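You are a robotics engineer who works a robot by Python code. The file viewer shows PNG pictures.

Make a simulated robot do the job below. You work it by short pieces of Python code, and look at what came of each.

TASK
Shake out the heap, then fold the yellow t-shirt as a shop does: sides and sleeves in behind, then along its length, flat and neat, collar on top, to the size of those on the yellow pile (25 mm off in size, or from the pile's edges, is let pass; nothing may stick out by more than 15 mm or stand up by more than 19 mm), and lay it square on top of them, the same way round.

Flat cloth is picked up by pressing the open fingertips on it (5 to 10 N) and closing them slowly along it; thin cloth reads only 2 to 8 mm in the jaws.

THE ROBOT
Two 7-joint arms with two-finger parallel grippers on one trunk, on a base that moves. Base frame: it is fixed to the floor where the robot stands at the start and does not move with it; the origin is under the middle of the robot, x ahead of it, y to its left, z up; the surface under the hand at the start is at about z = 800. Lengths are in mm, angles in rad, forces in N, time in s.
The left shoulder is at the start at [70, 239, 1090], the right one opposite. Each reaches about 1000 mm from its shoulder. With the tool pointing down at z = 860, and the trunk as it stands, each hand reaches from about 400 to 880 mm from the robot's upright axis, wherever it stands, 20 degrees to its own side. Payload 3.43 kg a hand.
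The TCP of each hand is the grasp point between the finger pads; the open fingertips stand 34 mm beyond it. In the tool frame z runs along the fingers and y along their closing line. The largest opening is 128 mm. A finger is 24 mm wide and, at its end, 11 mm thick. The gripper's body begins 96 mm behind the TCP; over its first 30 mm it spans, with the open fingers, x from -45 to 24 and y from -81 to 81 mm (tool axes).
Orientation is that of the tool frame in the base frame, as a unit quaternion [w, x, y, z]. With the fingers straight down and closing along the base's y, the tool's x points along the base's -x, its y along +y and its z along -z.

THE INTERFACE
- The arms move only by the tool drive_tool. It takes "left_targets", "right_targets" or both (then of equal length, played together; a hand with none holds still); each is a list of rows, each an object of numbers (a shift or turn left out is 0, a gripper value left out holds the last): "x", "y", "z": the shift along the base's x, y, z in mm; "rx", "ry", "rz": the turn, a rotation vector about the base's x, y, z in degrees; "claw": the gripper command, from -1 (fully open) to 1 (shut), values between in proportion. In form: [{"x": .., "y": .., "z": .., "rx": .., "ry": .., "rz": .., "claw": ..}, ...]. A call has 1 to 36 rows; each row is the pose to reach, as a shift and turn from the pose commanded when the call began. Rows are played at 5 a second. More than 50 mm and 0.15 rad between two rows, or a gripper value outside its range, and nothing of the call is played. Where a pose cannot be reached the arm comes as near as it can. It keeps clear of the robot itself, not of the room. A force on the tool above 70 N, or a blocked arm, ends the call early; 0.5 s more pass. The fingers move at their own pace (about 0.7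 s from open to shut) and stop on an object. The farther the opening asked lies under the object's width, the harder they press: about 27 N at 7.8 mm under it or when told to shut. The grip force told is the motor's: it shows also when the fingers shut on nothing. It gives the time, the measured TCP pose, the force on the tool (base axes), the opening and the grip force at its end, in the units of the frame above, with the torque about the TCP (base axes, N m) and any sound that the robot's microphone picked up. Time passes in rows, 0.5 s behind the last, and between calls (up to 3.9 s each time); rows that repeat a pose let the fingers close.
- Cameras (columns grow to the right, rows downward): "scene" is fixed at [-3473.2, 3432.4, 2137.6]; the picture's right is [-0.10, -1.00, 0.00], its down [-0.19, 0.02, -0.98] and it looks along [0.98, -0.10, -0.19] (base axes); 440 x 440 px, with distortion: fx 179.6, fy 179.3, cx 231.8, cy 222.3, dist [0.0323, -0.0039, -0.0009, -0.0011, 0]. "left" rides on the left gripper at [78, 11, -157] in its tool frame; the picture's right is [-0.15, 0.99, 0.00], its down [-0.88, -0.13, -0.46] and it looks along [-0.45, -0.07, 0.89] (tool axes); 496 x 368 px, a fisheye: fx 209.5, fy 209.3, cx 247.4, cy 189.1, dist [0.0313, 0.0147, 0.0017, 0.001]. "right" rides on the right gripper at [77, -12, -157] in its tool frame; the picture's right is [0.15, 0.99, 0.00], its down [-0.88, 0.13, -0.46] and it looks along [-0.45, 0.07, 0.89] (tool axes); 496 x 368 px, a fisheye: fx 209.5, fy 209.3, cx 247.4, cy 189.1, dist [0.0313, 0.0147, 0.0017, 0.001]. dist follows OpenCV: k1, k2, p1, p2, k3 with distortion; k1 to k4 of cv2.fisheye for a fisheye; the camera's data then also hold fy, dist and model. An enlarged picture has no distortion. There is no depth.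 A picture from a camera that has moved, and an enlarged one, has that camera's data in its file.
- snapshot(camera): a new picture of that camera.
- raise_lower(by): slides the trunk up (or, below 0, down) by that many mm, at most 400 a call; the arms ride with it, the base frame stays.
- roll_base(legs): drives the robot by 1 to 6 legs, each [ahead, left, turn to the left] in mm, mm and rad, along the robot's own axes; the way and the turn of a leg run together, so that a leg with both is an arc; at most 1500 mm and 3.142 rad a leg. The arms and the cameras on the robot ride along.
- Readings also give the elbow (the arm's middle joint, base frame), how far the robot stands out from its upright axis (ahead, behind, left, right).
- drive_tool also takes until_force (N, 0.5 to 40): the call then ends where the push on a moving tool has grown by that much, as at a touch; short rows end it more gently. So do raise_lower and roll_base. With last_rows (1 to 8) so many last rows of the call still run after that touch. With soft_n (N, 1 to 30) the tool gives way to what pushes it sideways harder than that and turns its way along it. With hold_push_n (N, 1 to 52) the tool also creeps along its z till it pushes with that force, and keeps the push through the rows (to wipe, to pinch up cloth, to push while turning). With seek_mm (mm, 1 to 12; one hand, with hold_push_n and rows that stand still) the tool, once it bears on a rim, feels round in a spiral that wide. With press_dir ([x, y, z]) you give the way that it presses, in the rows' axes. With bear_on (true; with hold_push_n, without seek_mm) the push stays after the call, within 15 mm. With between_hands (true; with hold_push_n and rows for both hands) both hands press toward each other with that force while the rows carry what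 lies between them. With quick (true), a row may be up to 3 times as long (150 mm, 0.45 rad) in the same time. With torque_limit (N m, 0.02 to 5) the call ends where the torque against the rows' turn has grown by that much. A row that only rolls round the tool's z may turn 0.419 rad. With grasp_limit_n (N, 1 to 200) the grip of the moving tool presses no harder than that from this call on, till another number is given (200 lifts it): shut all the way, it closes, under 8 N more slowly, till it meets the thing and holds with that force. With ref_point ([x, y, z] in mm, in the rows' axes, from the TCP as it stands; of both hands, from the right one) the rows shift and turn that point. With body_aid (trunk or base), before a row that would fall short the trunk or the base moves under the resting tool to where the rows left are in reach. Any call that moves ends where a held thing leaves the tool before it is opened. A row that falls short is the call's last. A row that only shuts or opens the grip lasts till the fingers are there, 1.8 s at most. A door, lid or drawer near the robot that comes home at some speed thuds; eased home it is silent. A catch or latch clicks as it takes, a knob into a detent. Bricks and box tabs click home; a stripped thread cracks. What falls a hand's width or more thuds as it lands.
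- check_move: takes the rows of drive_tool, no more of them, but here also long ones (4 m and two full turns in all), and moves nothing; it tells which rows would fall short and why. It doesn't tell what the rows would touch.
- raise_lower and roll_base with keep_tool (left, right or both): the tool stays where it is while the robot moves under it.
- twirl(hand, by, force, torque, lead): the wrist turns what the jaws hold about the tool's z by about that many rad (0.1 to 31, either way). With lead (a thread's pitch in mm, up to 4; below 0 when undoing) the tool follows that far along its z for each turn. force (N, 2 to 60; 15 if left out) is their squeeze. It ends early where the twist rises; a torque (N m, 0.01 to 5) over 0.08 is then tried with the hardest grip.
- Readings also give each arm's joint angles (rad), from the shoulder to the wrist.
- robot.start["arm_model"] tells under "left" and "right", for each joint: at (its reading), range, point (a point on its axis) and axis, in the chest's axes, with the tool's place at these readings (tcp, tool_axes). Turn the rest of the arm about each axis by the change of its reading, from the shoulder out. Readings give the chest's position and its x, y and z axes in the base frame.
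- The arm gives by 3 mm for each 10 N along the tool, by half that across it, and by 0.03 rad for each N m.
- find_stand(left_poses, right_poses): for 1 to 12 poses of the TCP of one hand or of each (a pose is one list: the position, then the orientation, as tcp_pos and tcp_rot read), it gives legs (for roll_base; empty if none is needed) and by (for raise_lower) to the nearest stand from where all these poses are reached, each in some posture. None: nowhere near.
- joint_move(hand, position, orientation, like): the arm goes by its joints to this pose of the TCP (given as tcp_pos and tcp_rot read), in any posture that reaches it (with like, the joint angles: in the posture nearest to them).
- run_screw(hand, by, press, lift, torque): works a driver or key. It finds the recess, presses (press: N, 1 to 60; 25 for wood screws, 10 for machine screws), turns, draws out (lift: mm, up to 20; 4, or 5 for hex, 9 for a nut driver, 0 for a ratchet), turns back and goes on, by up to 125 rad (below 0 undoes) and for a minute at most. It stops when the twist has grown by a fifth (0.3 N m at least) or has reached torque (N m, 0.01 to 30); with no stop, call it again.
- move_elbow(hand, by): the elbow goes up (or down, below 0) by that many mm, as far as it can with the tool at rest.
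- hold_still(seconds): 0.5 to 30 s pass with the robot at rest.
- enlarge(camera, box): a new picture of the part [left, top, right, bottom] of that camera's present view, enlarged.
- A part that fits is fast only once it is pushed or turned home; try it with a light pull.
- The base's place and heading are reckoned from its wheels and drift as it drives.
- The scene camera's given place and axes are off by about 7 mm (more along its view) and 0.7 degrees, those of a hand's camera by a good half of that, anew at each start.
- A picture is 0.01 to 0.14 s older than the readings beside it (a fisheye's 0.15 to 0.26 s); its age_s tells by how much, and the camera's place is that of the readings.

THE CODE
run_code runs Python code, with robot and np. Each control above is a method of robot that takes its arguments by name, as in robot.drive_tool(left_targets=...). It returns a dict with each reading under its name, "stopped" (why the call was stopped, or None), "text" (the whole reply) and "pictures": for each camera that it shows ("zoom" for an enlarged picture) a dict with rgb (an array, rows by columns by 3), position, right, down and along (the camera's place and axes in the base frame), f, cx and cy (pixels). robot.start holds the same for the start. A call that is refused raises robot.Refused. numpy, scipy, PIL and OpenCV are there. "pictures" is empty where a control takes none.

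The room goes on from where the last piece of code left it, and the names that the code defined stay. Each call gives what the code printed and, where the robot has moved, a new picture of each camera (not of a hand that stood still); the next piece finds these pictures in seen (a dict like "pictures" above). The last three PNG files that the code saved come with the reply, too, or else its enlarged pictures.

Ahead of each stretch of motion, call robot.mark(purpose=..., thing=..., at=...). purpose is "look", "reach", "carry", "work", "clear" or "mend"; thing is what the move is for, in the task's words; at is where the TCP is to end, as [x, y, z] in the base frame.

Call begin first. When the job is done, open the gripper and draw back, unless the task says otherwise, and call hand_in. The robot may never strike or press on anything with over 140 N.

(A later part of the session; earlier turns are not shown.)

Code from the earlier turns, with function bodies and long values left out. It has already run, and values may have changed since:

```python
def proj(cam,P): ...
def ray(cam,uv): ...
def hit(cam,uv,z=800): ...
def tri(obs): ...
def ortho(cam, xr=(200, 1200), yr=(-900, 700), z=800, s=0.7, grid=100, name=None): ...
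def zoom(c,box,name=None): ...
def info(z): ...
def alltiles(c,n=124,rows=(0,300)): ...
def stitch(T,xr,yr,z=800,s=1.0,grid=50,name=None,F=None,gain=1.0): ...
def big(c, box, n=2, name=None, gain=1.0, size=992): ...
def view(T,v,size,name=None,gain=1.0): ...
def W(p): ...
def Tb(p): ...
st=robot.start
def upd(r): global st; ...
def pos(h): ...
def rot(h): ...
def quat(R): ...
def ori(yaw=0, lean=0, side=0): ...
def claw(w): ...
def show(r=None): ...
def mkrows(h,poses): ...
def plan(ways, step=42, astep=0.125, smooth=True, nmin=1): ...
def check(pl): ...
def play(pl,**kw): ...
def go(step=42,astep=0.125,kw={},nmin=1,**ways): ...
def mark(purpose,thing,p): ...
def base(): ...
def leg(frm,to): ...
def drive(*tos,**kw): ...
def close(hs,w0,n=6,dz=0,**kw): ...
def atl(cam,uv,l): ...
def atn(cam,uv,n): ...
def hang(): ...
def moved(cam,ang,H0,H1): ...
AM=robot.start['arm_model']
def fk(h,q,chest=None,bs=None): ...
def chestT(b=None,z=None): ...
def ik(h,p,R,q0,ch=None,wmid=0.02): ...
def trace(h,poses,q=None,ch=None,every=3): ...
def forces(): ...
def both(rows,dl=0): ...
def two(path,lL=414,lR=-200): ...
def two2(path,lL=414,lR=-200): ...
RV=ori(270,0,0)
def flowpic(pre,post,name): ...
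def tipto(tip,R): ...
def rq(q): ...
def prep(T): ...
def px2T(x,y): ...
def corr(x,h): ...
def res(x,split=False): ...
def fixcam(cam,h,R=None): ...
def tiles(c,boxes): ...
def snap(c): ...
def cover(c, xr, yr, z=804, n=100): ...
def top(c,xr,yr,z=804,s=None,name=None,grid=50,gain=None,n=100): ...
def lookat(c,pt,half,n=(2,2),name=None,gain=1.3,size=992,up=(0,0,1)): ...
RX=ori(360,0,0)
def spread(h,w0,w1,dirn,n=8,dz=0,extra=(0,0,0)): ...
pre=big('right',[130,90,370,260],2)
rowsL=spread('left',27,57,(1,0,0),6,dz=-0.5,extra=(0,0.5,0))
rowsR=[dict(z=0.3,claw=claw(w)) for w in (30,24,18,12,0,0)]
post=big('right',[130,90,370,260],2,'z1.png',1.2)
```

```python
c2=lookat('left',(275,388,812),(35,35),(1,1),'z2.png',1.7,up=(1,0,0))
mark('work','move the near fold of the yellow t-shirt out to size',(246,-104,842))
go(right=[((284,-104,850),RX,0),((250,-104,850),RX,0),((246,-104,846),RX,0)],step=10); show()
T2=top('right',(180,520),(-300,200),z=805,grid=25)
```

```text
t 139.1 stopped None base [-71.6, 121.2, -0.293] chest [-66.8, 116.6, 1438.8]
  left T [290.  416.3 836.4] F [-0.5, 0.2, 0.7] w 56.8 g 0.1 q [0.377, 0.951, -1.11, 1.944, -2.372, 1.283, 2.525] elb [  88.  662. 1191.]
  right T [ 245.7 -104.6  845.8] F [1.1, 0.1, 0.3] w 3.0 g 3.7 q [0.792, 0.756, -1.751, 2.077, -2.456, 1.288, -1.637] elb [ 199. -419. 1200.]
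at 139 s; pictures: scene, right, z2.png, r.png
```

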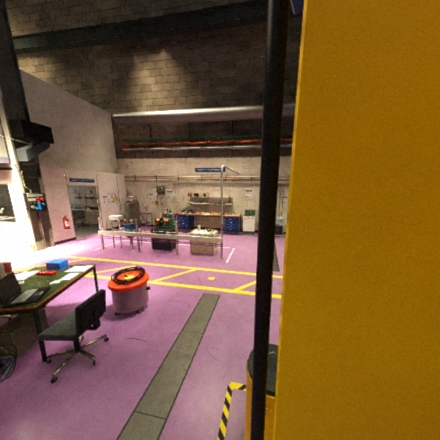

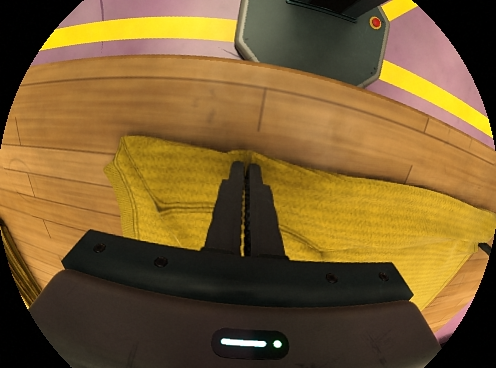

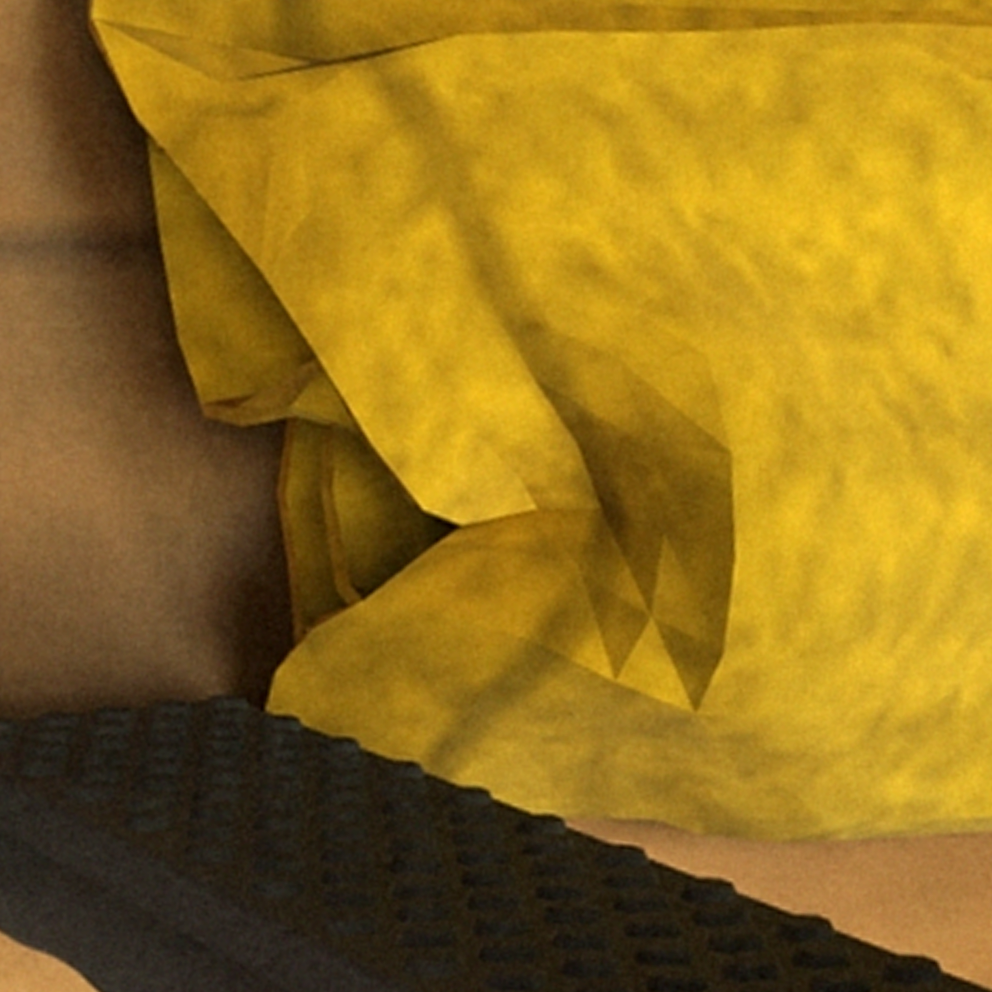

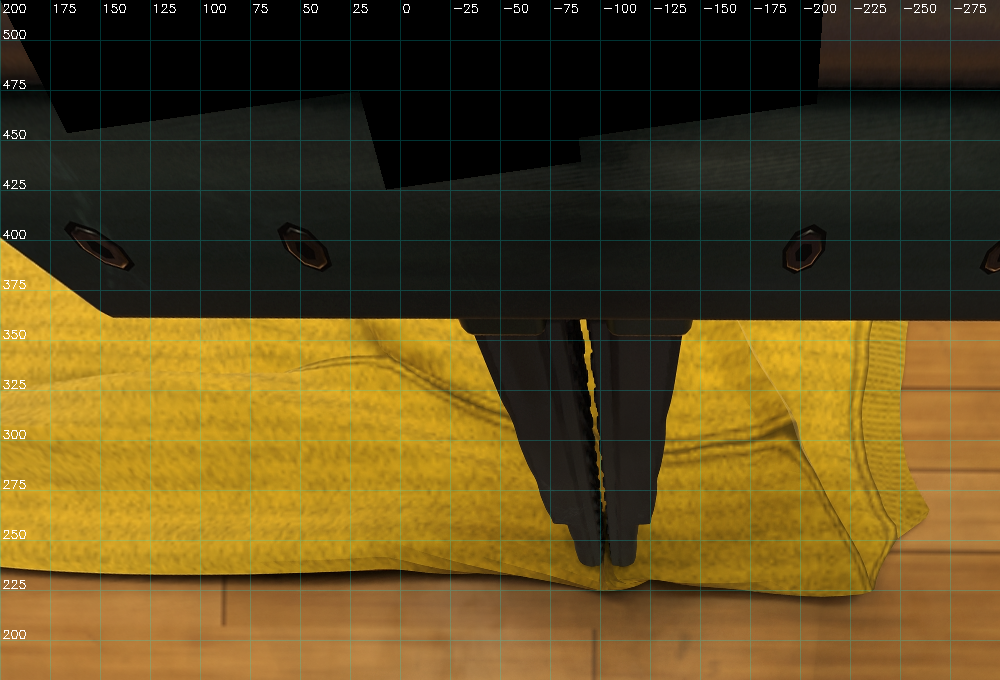

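```python
mark('clear','near flap of the yellow t-shirt',(380,-100,1000))
go(right=[((246,-104,830),RX,0)],step=3,kw=dict(until_force=3)); show()
upd(robot.drive_tool(right_targets=[dict(z=0.2,claw=claw(w)) for w in (14,22,30,38)]))
pl=plan(dict(left=[((290,418,880),RV,50),((320,400,940),RV,40)],right=[((248,-104,885),RX,40),((400,-100,1000),RX,40)]),step=30)
r=check(pl); play(pl); show()
V_R4=top('right',(150,800),(-330,450),z=804,grid=50); V_L4=top('left',(180,420),(220,460),z=805,grid=20)
```

```text
STOPPED stopped in row 6 (right hand): the force on the tool changed by as much as was asked; the commanded pose now lies on the row's line, as far along as the tool got
t 140.8 stopped stopped in row 6 (right hand): the force on the tool changed by as much as was asked; the commanded pose now lies on the row's line, as far along as the tool got base [-71.6, 121.2, -0.293] chest [-66.9, 116.6, 1438.8]
  left T [290.  416.2 836.3] F [-0.8, -0.1, 0.9] w 56.8 g 0.0 q [0.377, 0.951, -1.108, 1.944, -2.37, 1.283, 2.525] elb [  88.  662. 1191.]
  right T [ 245.9 -103.8  839.1] F [0.9, -0.6, 2.2] w 3.0 g 3.3 q [0.784, 0.749, -1.752, 2.058, -2.459, 1.278, -1.642] elb [ 199. -417. 1197.]
9 rows: every row is in reach
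t 144.4 stopped None base [-71.6, 121.2, -0.293] chest [-66.0, 116.4, 1438.8]
  left T [319.9 400.3 939.9] F [-0.6, 0.3, 0.1] w 39.8 g 0.1 q [0.506, 0.976, -1.025, 2.117, -2.225, 1.51, 2.574] elb [ 116.  669. 1217.]
  right T [ 400.4 -100.4  999.4] F [0.0, 0.1, -0.3] w 40.9 g 0.1 q [1.129, 0.728, -1.567, 1.988, -1.988, 1.447, -1.862] elb [ 274. -411. 1293.]
at 144 s; pictures: scene, right, left, r.png, l.png
```

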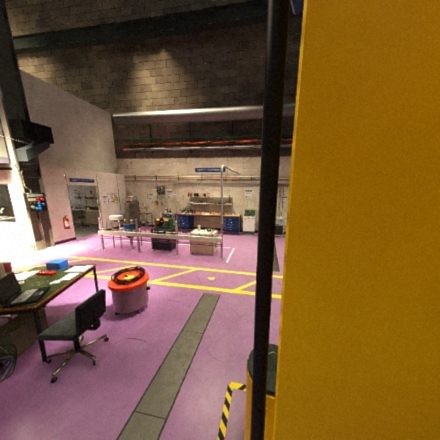

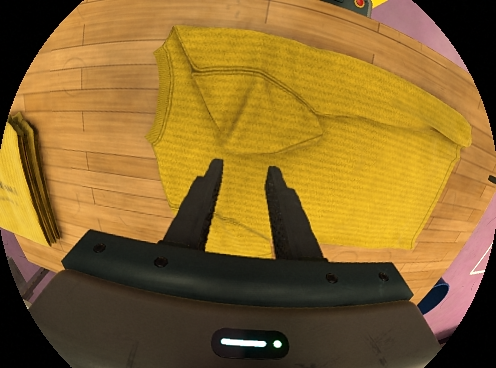

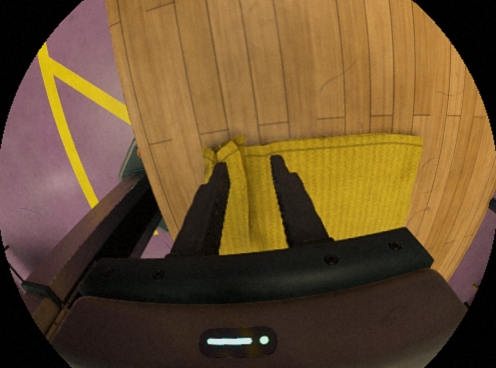

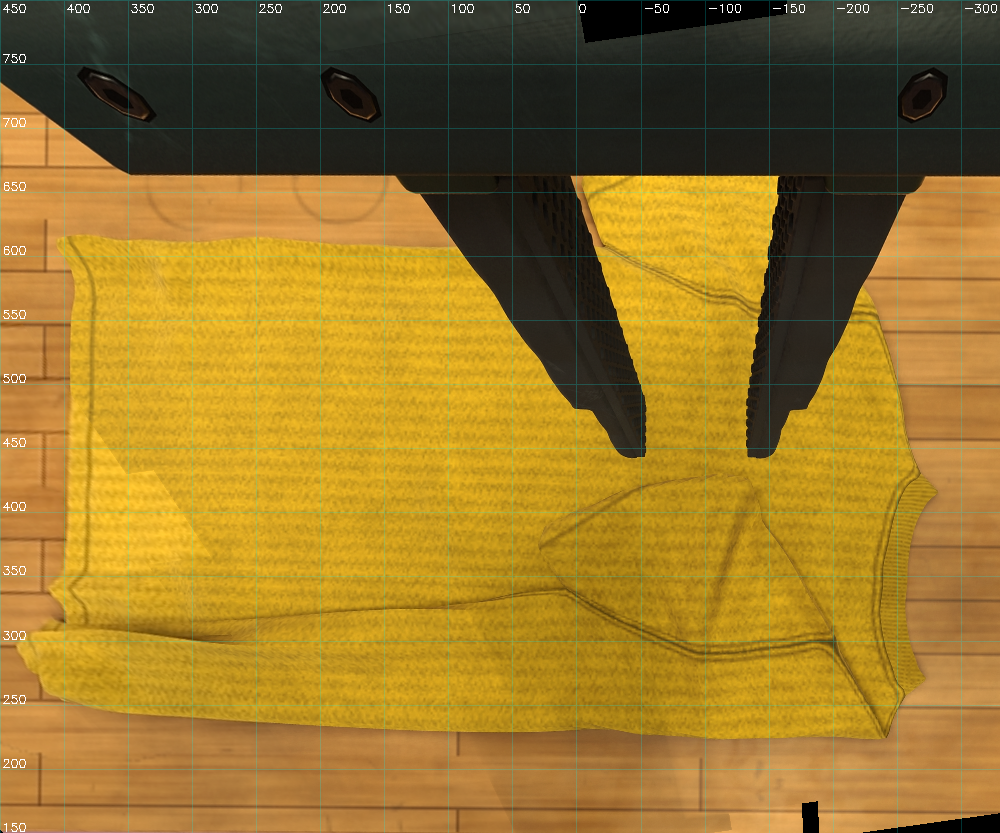

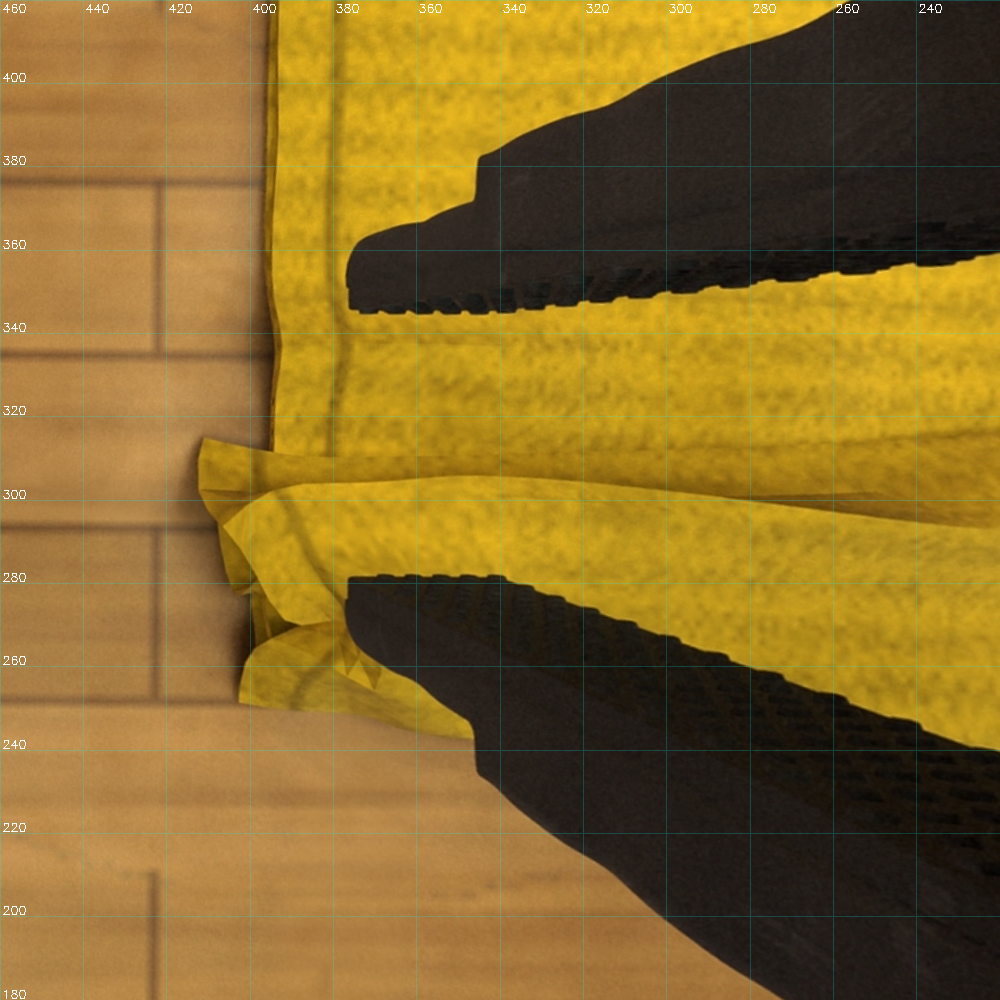

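```python
mark('mend','near hem corner of the yellow t-shirt',(305,411,835))
go(left=[((306,412,875),RV,26),((305,411.5,846),RV,26)],step=25)
go(left=[((305,411.5,828),RV,26)],step=4,kw=dict(until_force=4)); show()
c2=lookat('left',(300,400,806),(45,45),(1,1),'z2.png',1.6,up=(1,0,0))
```

```text
STOPPED stopped in row 5 (left hand): the force on the tool changed by as much as was asked; the commanded pose now lies on the row's line, as far along as the tool got
t 147.5 stopped stopped in row 5 (left hand): the force on the tool changed by as much as was asked; the commanded pose now lies on the row's line, as far along as the tool got base [-71.6, 121.2, -0.293] chest [-66.0, 116.5, 1439.5]
  left T [305.6 411.1 839.7] F [-0.5, 0.1, 2.9] w 25.8 g 0.1 q [0.389, 0.923, -1.082, 1.92, -2.358, 1.309, 2.501] elb [  94.  655. 1186.]
  right T [ 400.8 -100.   999.5] F [0.3, -0.3, -0.1] w 40.9 g 0.0 q [1.129, 0.726, -1.567, 1.986, -1.988, 1.445, -1.862] elb [ 275. -409. 1294.]
at 147 s; pictures: scene, left, z2.png
```

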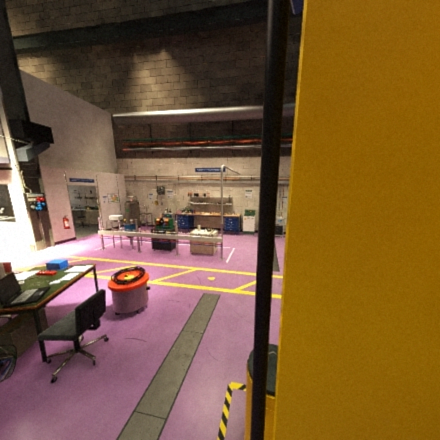

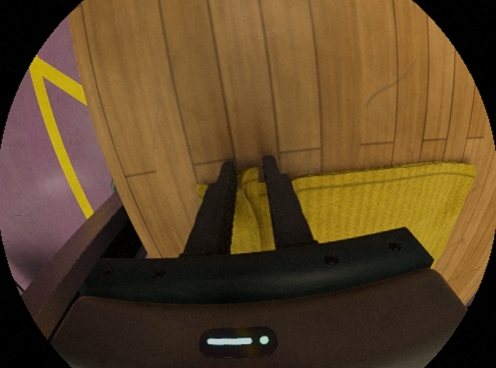

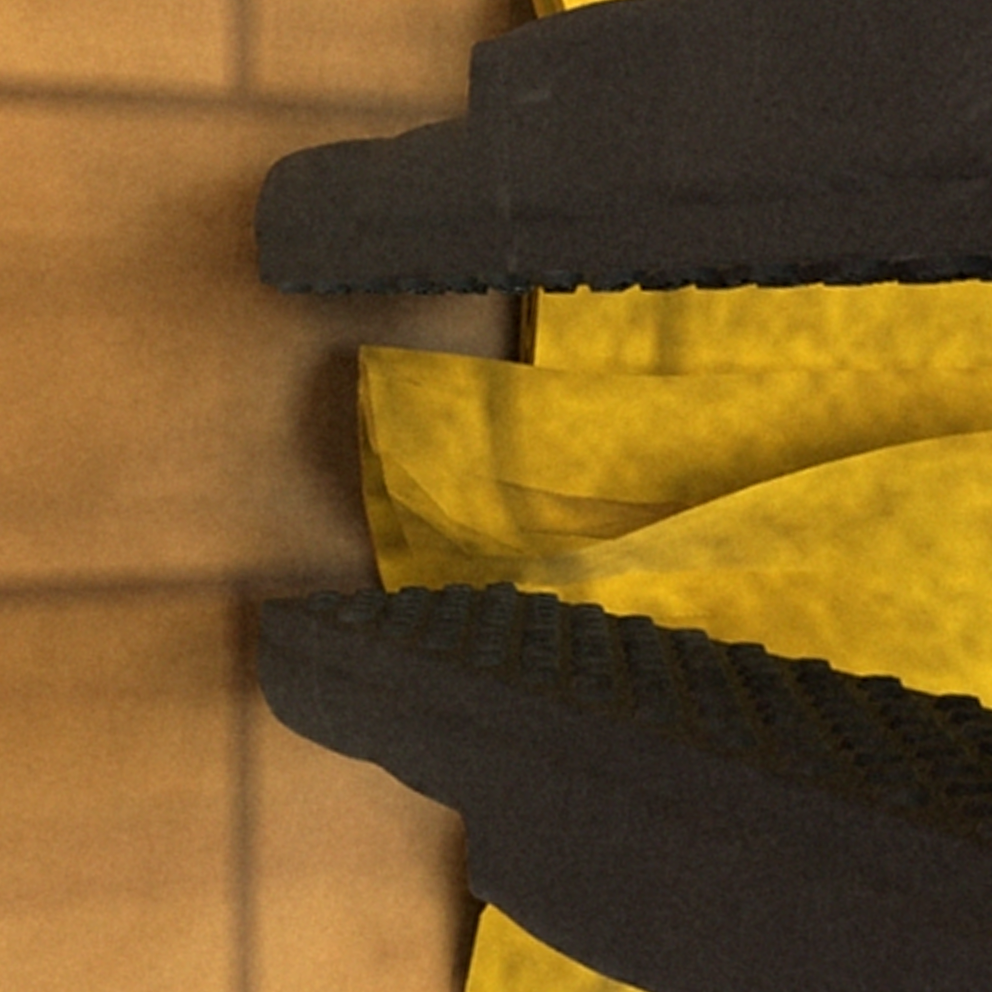

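```python
def poseP(p,R,w): return (np.array(p,float),R,claw(w))
Rm=ori(270,0,-11); yv=Tb(Rm.apply([0,1,0])); zv=Tb(Rm.apply([0,0,1])); print(yv,zv)
tn=np.array([292.7,411.1,805.9])
rows=[poseP(tn+13*Tb(ori(270,0,-5.5).apply([0,1,0]))-34*Tb(ori(270,0,-5.5).apply([0,0,1])),ori(270,0,-5.5),26)]
rows+=[poseP(tn+max(w,4)/2*yv-34*zv,Rm,w) for w in (26,22,18,14,9,0,0,0)]
play(dict(left=rows),grasp_limit_n=15); show()
c2=lookat('left',(295,400,806),(45,45),(1,1),'z2.png',1.6,up=(1,0,0))
```

```text
[ 9.81627183e-01 -2.99237637e-16 -1.90808995e-01] [-1.90808995e-01  3.83323315e-17 -9.81627183e-01]
t 149.6 stopped None base [-71.6, 121.2, -0.293] chest [-66.0, 116.3, 1439.6]
  left T [301.  411.5 838.6] F [-0.5, -0.6, 0.5] w 3.0 g 16.6 q [0.454, 0.873, -1.086, 1.813, -2.176, 1.438, 2.421] elb [ 117.  640. 1179.]
  right T [ 400.7 -100.3  999.7] F [0.1, -0.2, 0.1] w 40.9 g 0.0 q [1.129, 0.726, -1.567, 1.988, -1.99, 1.445, -1.862] elb [ 274. -410. 1294.]
at 150 s; pictures: scene, left, z2.png
```

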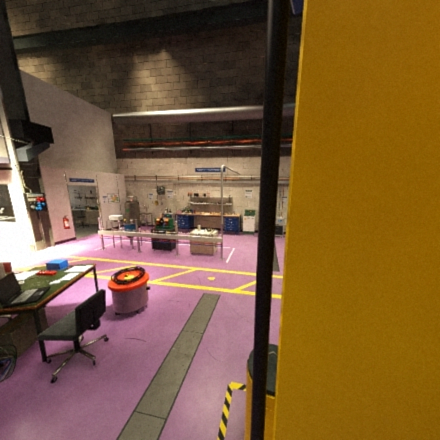

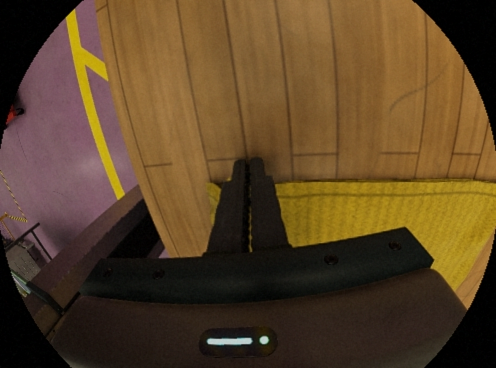

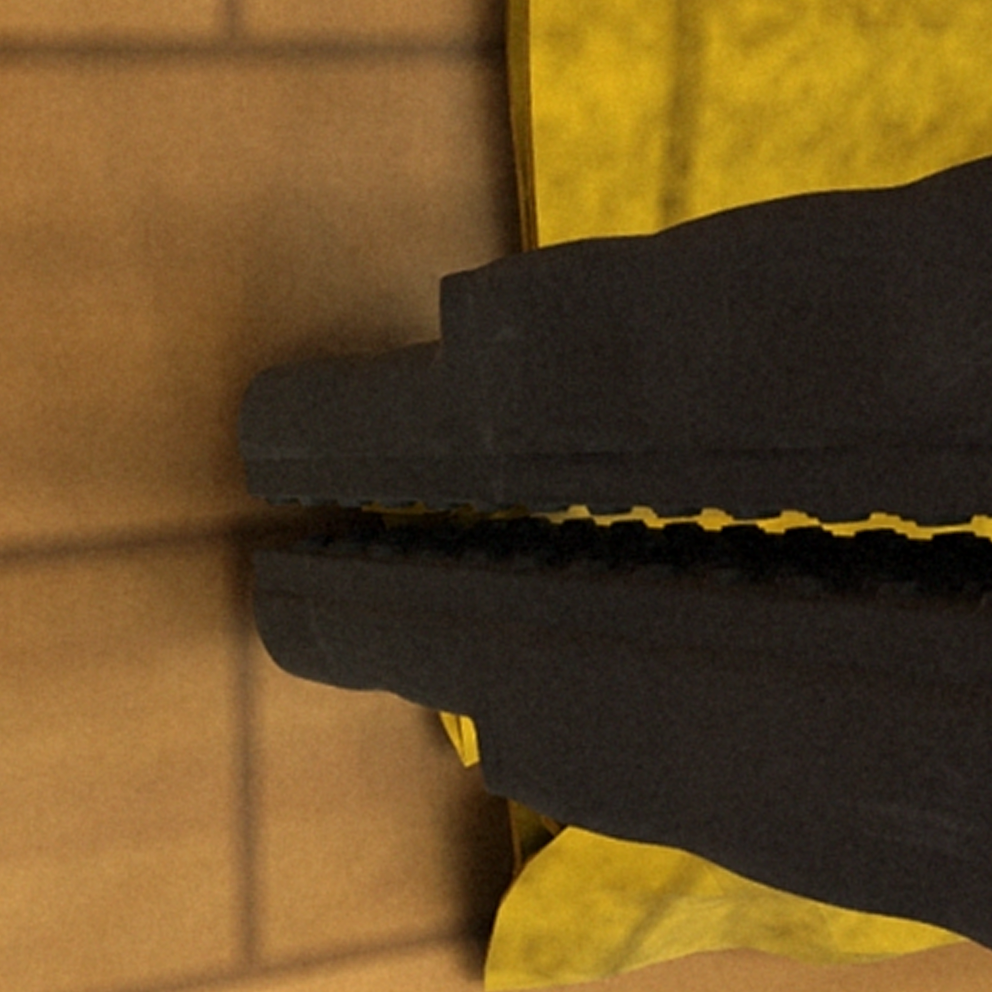

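```python
go(left=[((300,408,870),ori(270,0,0),0),((270,398,930),ori(270,0,15),0),((228,390,965),ori(270,0,30),0)],step=18); show(); print(forces())
c1=lookat('right',(250,370,860),(90,90),(1,1),'z1.png',1.4)
c2=lookat('left',(250,385,860),(90,90),(1,1),'z2.png',1.6,up=(1,0,0))
```

```text
t 152.1 stopped None base [-71.6, 121.2, -0.293] chest [-67.0, 116.7, 1439.8]
  left T [250.8 394.6 945.9] F [-0.2, -0.4, -0.3] w 3.0 g 16.5 q [-0.047, 1.009, -0.759, 2.431, -2.866, 1.4, 2.684] elb [ -14.  682. 1192.]
  right T [ 400.7 -100.3  999.6] F [0.3, 0.0, 0.3] w 40.9 g 0.2 q [1.127, 0.726, -1.567, 1.983, -1.988, 1.443, -1.864] elb [ 275. -409. 1294.]
{'left': [-0.1, -0.4, -0.3], 'right': [0.3, 0.1, 0.3]}
at 152 s; pictures: scene, left, z1.png, z2.png
```

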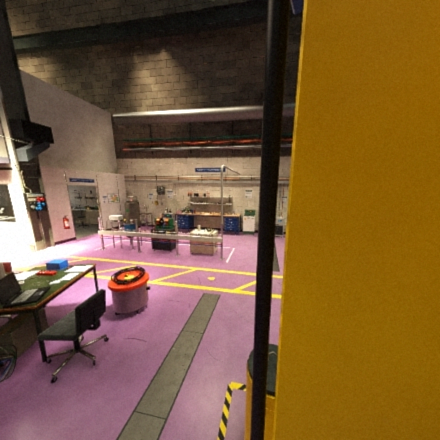

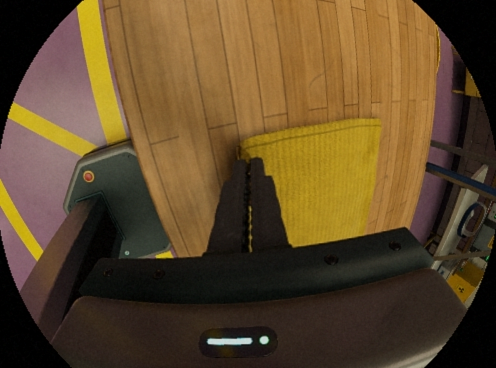

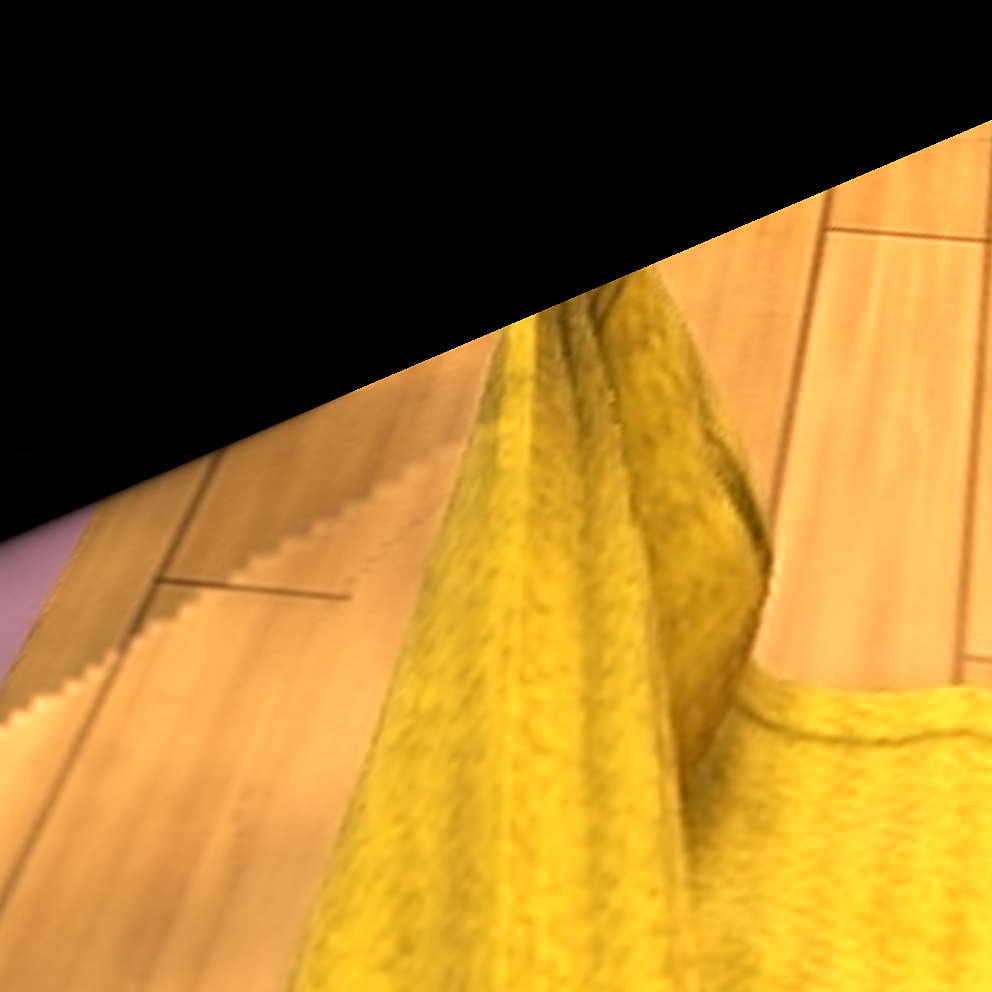

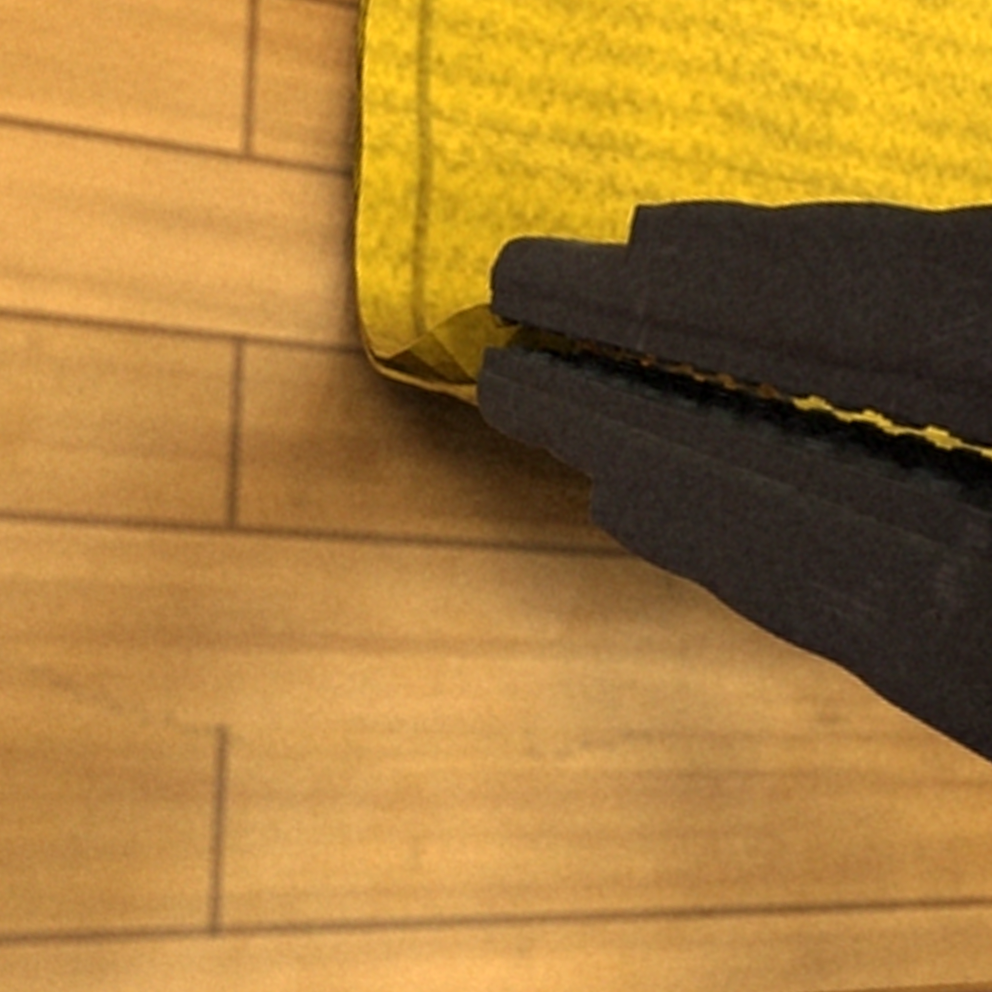

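```python
def margin(h,q):
    rg=np.array(AM[h]['range']); m=np.minimum(q-rg[:,0],rg[:,1]-q); return round(float(m.min()),2),int(m.argmin())+1
def stance(b,z,tests):
    ch=chestT(np.array(b,float),z); o=[]
    for h,p,R in tests:
        q=np.array(st[h+'_joint angles'])
        for _ in range(3): q,e,a=ik(h,p,R,q,ch,wmid=0.1)
        o.append((round(e),)+margin(h,q))
    print(b,z,o)
tests=[('left',(160,335,950),ori(270,0,20)),('left',(160,335,950),ori(270,0,0)),('left',(230,395,990),ori(270,0,10)),('left',(340,405,840),RV),('right',(480,380,836),ori(45,20)),('right',(480,380,836),RX),('right',(220,-100,1050),RX),('right',(430,-100,840),RX)]
for b,z in (((-103,96,0),1439),((-103,96,0),1300),((-200,130,0),1300),((-200,130,0),1200),((-220,150,0),1150)): stance(b,z,tests)
```

```text
(-103, 96, 0) 1439 [(18, 0.0, 4), (0, 0.02, 4), (0, 0.02, 4), (0, 0.52, 5), (3, 0.0, 2), (35, 0.0, 2), (6, 0.0, 4), (0, 0.78, 5)]
(-103, 96, 0) 1300 [(76, 0.0, 4), (39, 0.0, 4), (31, 0.0, 4), (0, 0.4, 4), (0, 0.12, 2), (15, 0.0, 2), (23, 0.0, 4), (0, 0.66, 4)]
(-200, 130, 0) 1300 [(35, 0.0, 4), (2, 0.0, 7), (0, 0.06, 4), (0, 0.46, 7), (0, 0.08, 2), (27, 0.0, 2), (0, 0.12, 4), (0, 0.76, 6)]
(-200, 130, 0) 1200 [(47, 0.0, 7), (19, 0.0, 7), (0, 0.0, 7), (0, 0.36, 7), (0, 0.15, 2), (17, 0.0, 2), (0, 0.15, 4), (0, 0.66, 6)]
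(-220, 150, 0) 1150 [(42, 0.0, 7), (4, 0.0, 3), (0, 0.0, 7), (0, 0.33, 7), (0, 0.2, 2), (14, 0.0, 2), (0, 0.25, 4), (0, 0.62, 6)]
at 152 s; pictures: none, as the robot has not moved
```

```python
tests=[('left',(250,365,1020),ori(270,0,20)),('left',(230,365,1040),ori(270,0,20)),('left',(215,395,960),ori(270,0,10)),('left',(340,405,840),RV),('right',(400,380,836),ori(60,25)),('right',(220,-100,1050),RX),('right',(430,-100,840),RX)]
for b,z in (((-220,170,0),1439),((-220,170,0),1350),((-200,170,0),1439)): stance(b,z,tests)
mark('mend','hem of the yellow t-shirt',(400,380,836))
drive((-205,165,0),keep_tool='left'); show()
pl=plan(dict(right=[((400,190,950),ori(75,15),0)]),step=35); r=check(pl)
if 'every row' in r['text']:
    play(pl); show()
    c1=lookat('right',(270,385,860),(75,75),(2,2),'z1.png',1.3)
```

```text
(-220, 170, 0) 1439 [(0, 0.2, 4), (0, 0.12, 4), (0, 0.29, 4), (0, 0.57, 7), (0, 0.05, 7), (0, 0.28, 4), (0, 0.55, 7)]
(-220, 170, 0) 1350 [(0, 0.07, 7), (0, 0.0, 7), (0, 0.15, 4), (0, 0.48, 7), (0, 0.26, 7), (0, 0.2, 4), (0, 0.65, 7)]
(-200, 170, 0) 1439 [(0, 0.15, 4), (0, 0.07, 4), (0, 0.25, 4), (0, 0.54, 7), (0, 0.19, 7), (0, 0.22, 4), (0, 0.62, 7)]
 base T [-2.02424e+02  1.64913e+02  5.00000e-03]
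t 155.3 stopped None base [-148.0, 215.1, -0.279] chest [-145.2, 212.0, 1439.6]
  left T [250.2 396.5 945.3] F [0.0, -0.1, -0.1] w 3.0 g 16.3 q [0.241, 0.724, -0.805, 2.238, -2.78, 1.585, 2.553] elb [ -33.  670. 1119.]
  right T [299.9 -25.2 999.3] F [0.5, -0.1, 0.1] w 40.9 g 0.1 q [1.129, 0.726, -1.567, 1.986, -1.988, 1.445, -1.862] elb [ 176. -336. 1294.]
12 rows: right hand would fall short: row 12 (row 12: joint 7 at its end (1 is at the shoulder); short by 10.0 mm and 0.052 rad; another posture of the arm reaches the last pose; with body_aid the robot looks for a place from which the rows are in reach)
at 155 s; pictures: scene, right
```

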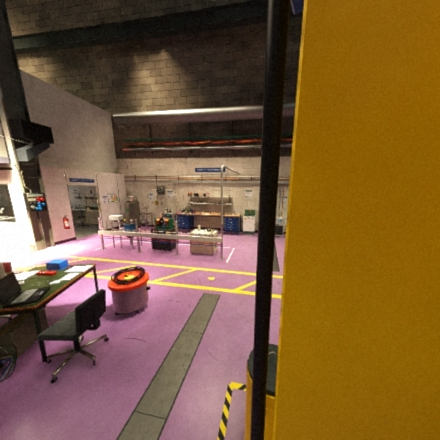

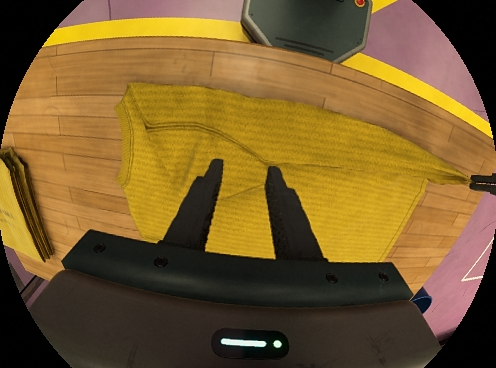

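```python
RA=ori(30,10,22)
pl=plan(dict(right=[((415,230,950),RA,0)]),step=35); r=check(pl)
if 'every row' in r['text']:
    play(pl); show()
    c1=lookat('right',(270,385,860),(75,75),(2,2),'z1.png',1.3)
```

```text
10 rows: every row is in reach
t 158.8 stopped None base [-148.0, 215.1, -0.279] chest [-144.8, 213.4, 1439.6]
  left T [249.8 397.3 945.4] F [0.0, -0.4, 0.1] w 3.0 g 17.0 q [0.239, 0.724, -0.805, 2.239, -2.782, 1.585, 2.553] elb [ -33.  670. 1119.]
  right T [414.1 230.6 950.8] F [1.1, 0.3, 0.4] w 0.0 g 15.8 q [1.065, 0.236, -1.48, 1.295, -1.773, 1.07, -2.704] elb [ 239. -144. 1237.]
at 159 s; pictures: scene, right, z1.png
```

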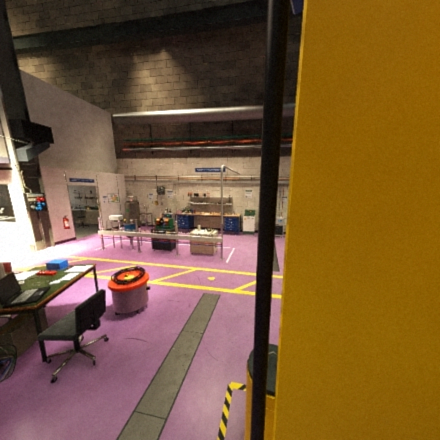

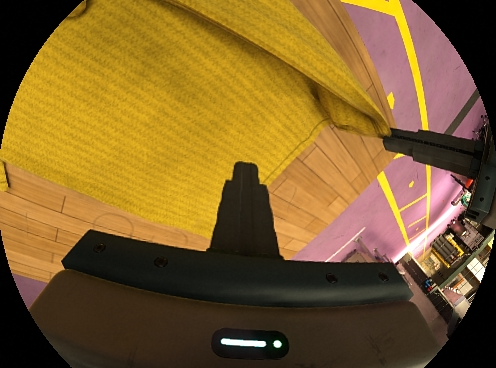

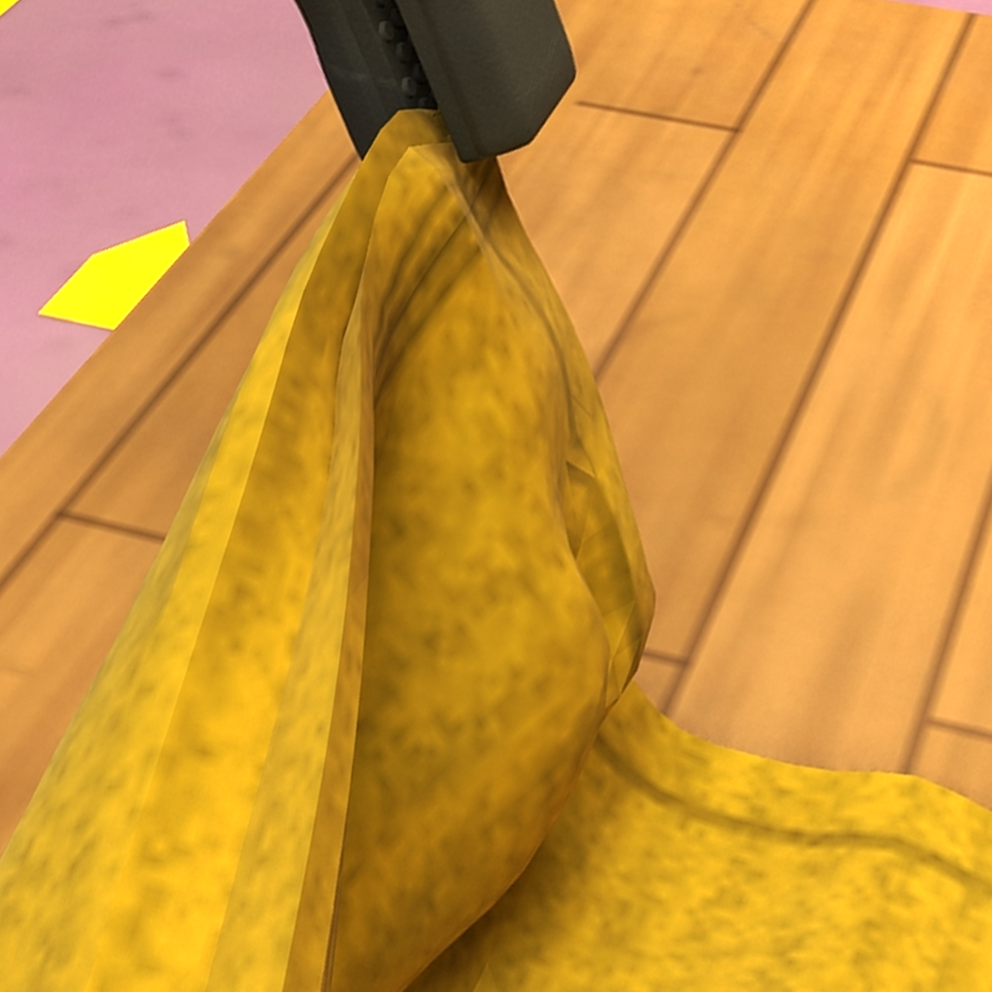

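```python
T=top('right',(250,650),(250,470),z=803,grid=25)
RA2=ori(30,5,15)
pa=tipto((415,377,830),RA2)
pl=plan(dict(right=[(pa+[0,-20,40],RA2,0),(pa,RA2,0),(pa-[0,0,16],RA2,0)]),step=30); r=check(pl)
if 'every row' in r['text']:
    play(pl); go(right=[(pa-[0,0,34],RA2,0)],step=5,kw=dict(until_force=12)); show()
    c1=lookat('right',(300,385,850),(110,110),(2,2),'z1.png',1.3)
```

```text
8 rows: right hand would fall short: row 8 (row 8: joint 2, 7 at its end (1 is at the shoulder); short by 8.0 mm and 0.0 rad; the last pose is in reach with the trunk moved by -150.0 mm; with body_aid the robot looks for a place from which the rows are in reach)
at 159 s; pictures: scene, r.png
```

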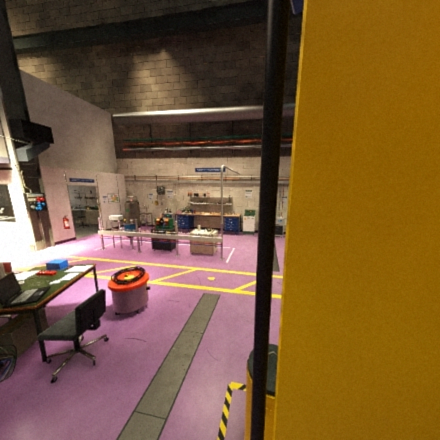

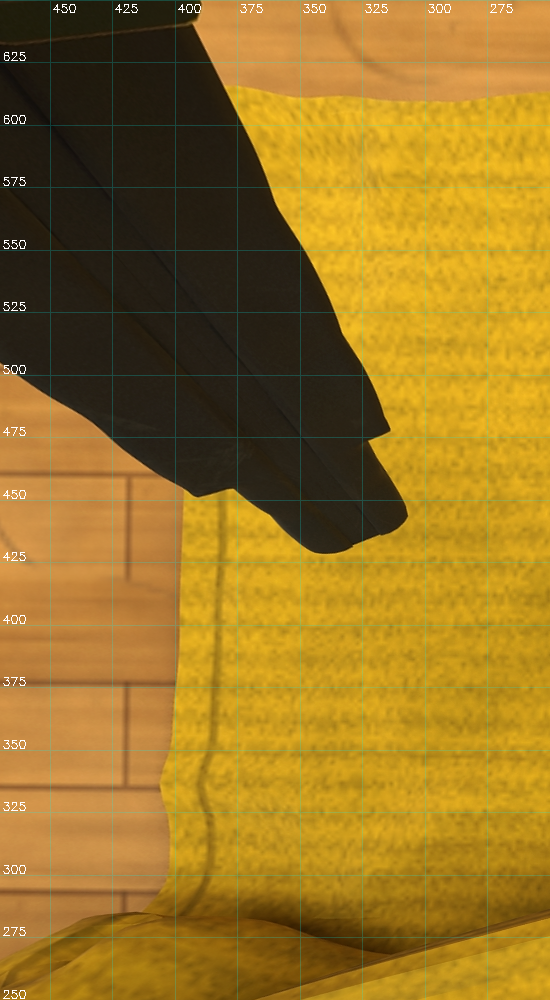

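```python
RA2=ori(5,0,30)
pa=tipto((410,382,830),RA2)
pl=plan(dict(right=[(pa+[0,-20,40],RA2,0),(pa,RA2,0),(pa-[0,0,32],RA2,0)]),step=30); r=check(pl)
if 'every row' in r['text']:
    play(plan(dict(right=[(pa+[0,-20,40],RA2,0),(pa,RA2,0),(pa-[0,0,12],RA2,0)]),step=30)); go(right=[(pa-[0,0,36],RA2,0)],step=5,kw=dict(until_force=12)); show()
    c1=lookat('right',(300,385,850),(110,110),(2,2),'z1.png',1.3)
```

```text
8 rows: every row is in reach
STOPPED stopped in row 6 (right hand): the force on the tool changed by as much as was asked; the commanded pose now lies on the row's line, as far along as the tool got
t 162.8 stopped stopped in row 6 (right hand): the force on the tool changed by as much as was asked; the commanded pose now lies on the row's line, as far along as the tool got base [-147.9, 215.2, -0.279] chest [-144.5, 214.3, 1439.5]
  left T [250.4 397.7 945. ] F [0.3, 0.1, 0.6] w 3.0 g 16.5 q [0.241, 0.723, -0.805, 2.238, -2.78, 1.587, 2.553] elb [ -33.  669. 1118.]
  right T [412.2 366.  836.4] F [0.8, 0.6, 4.3] w 0.0 g 15.4 q [0.902, -0.194, -1.398, 0.569, -1.688, 0.873, -2.667] elb [ 195.   38. 1187.]
at 163 s; pictures: scene, right, z1.png
```

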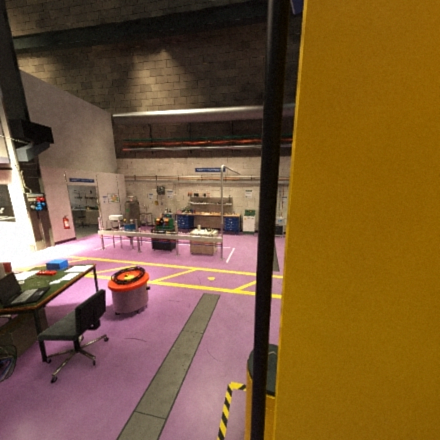

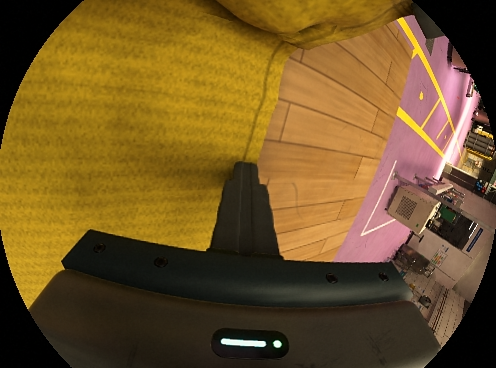

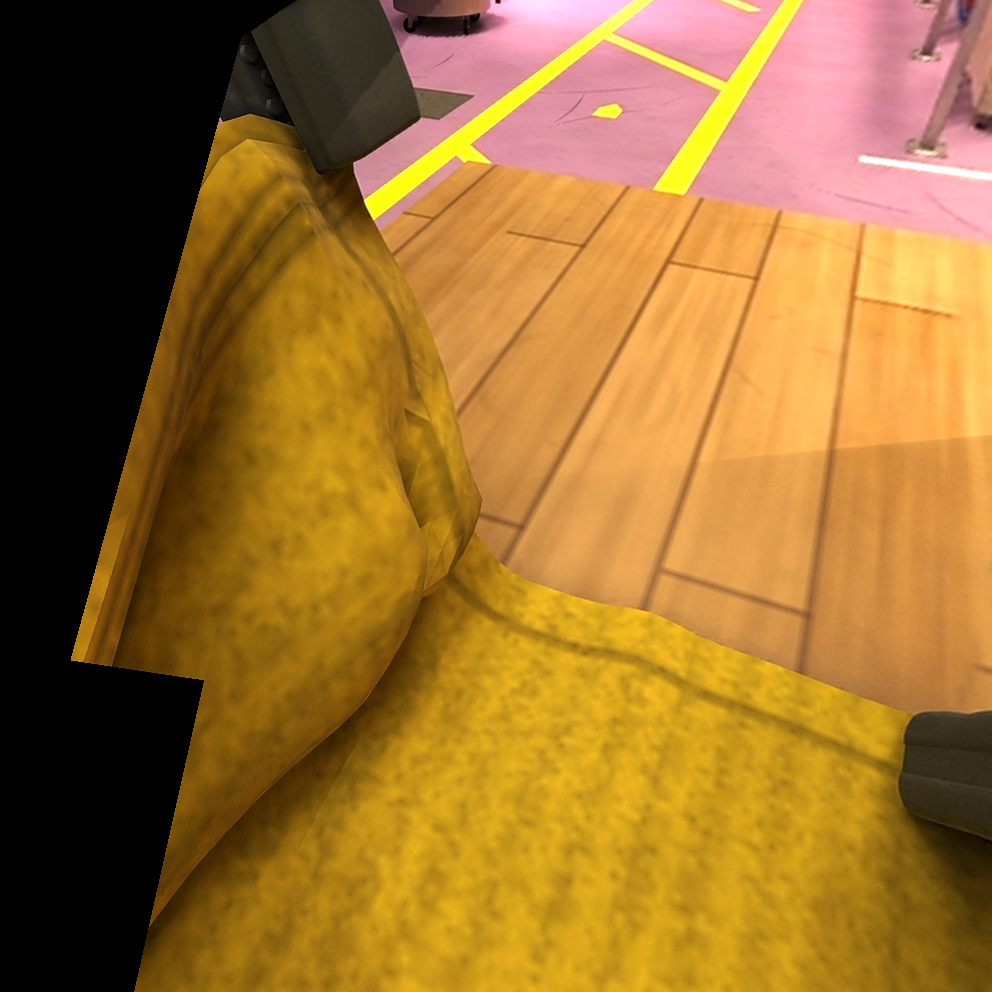

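```python
upd(robot.drive_tool(right_targets=[dict(z=-1.5),dict(z=-3)])); print(forces())
Rp=ori(270,0,20)
tgt=tipto((178,358,952),Rp)
pl=plan(dict(left=[(tipto((235,378,925),Rp),Rp,0),(tgt,Rp,0)]),step=7); r=check(pl)
if 'every row' in r['text']:
    play(pl,until_force=5); show(); print(forces()); tipL=Tb(pos('left')+rot('left').apply([0,0,34])); print(tipL,np.linalg.norm(tipL-[410,380,803]))
    c1=lookat('right',(300,375,860),(120,120),(2,2),'z1.png',1.3)
    c2=lookat('left',(260,385,880),(110,110),(2,2),'z2.png',1.6,up=(1,0,0))
```

```text
{'left': [0.2, -0.0, 0.6], 'right': [0.7, -1.2, 9.2]}
16 rows: every row is in reach
t 168.5 stopped None base [-148.0, 215.1, -0.279] chest [-145.8, 214.1, 1439.8]
  left T [167.4 358.7 983.3] F [3.4, -0.7, -2.0] w 3.0 g 17.6 q [0.185, 0.665, -0.873, 2.478, -2.868, 1.834, 2.66] elb [ -50.  648. 1098.]
  right T [411.9 366.4 836.3] F [-1.1, -0.5, 9.6] w 0.0 g 15.2 q [0.901, -0.202, -1.391, 0.546, -1.679, 0.874, -2.688] elb [ 194.   42. 1188.]
{'left': [3.5, 0.3, -2.0], 'right': [-0.9, -0.8, 9.6]}
[179.09736335 358.87699318 951.35880735] 275.2681324586628
at 169 s; pictures: scene, left, z1.png, z2.png
```

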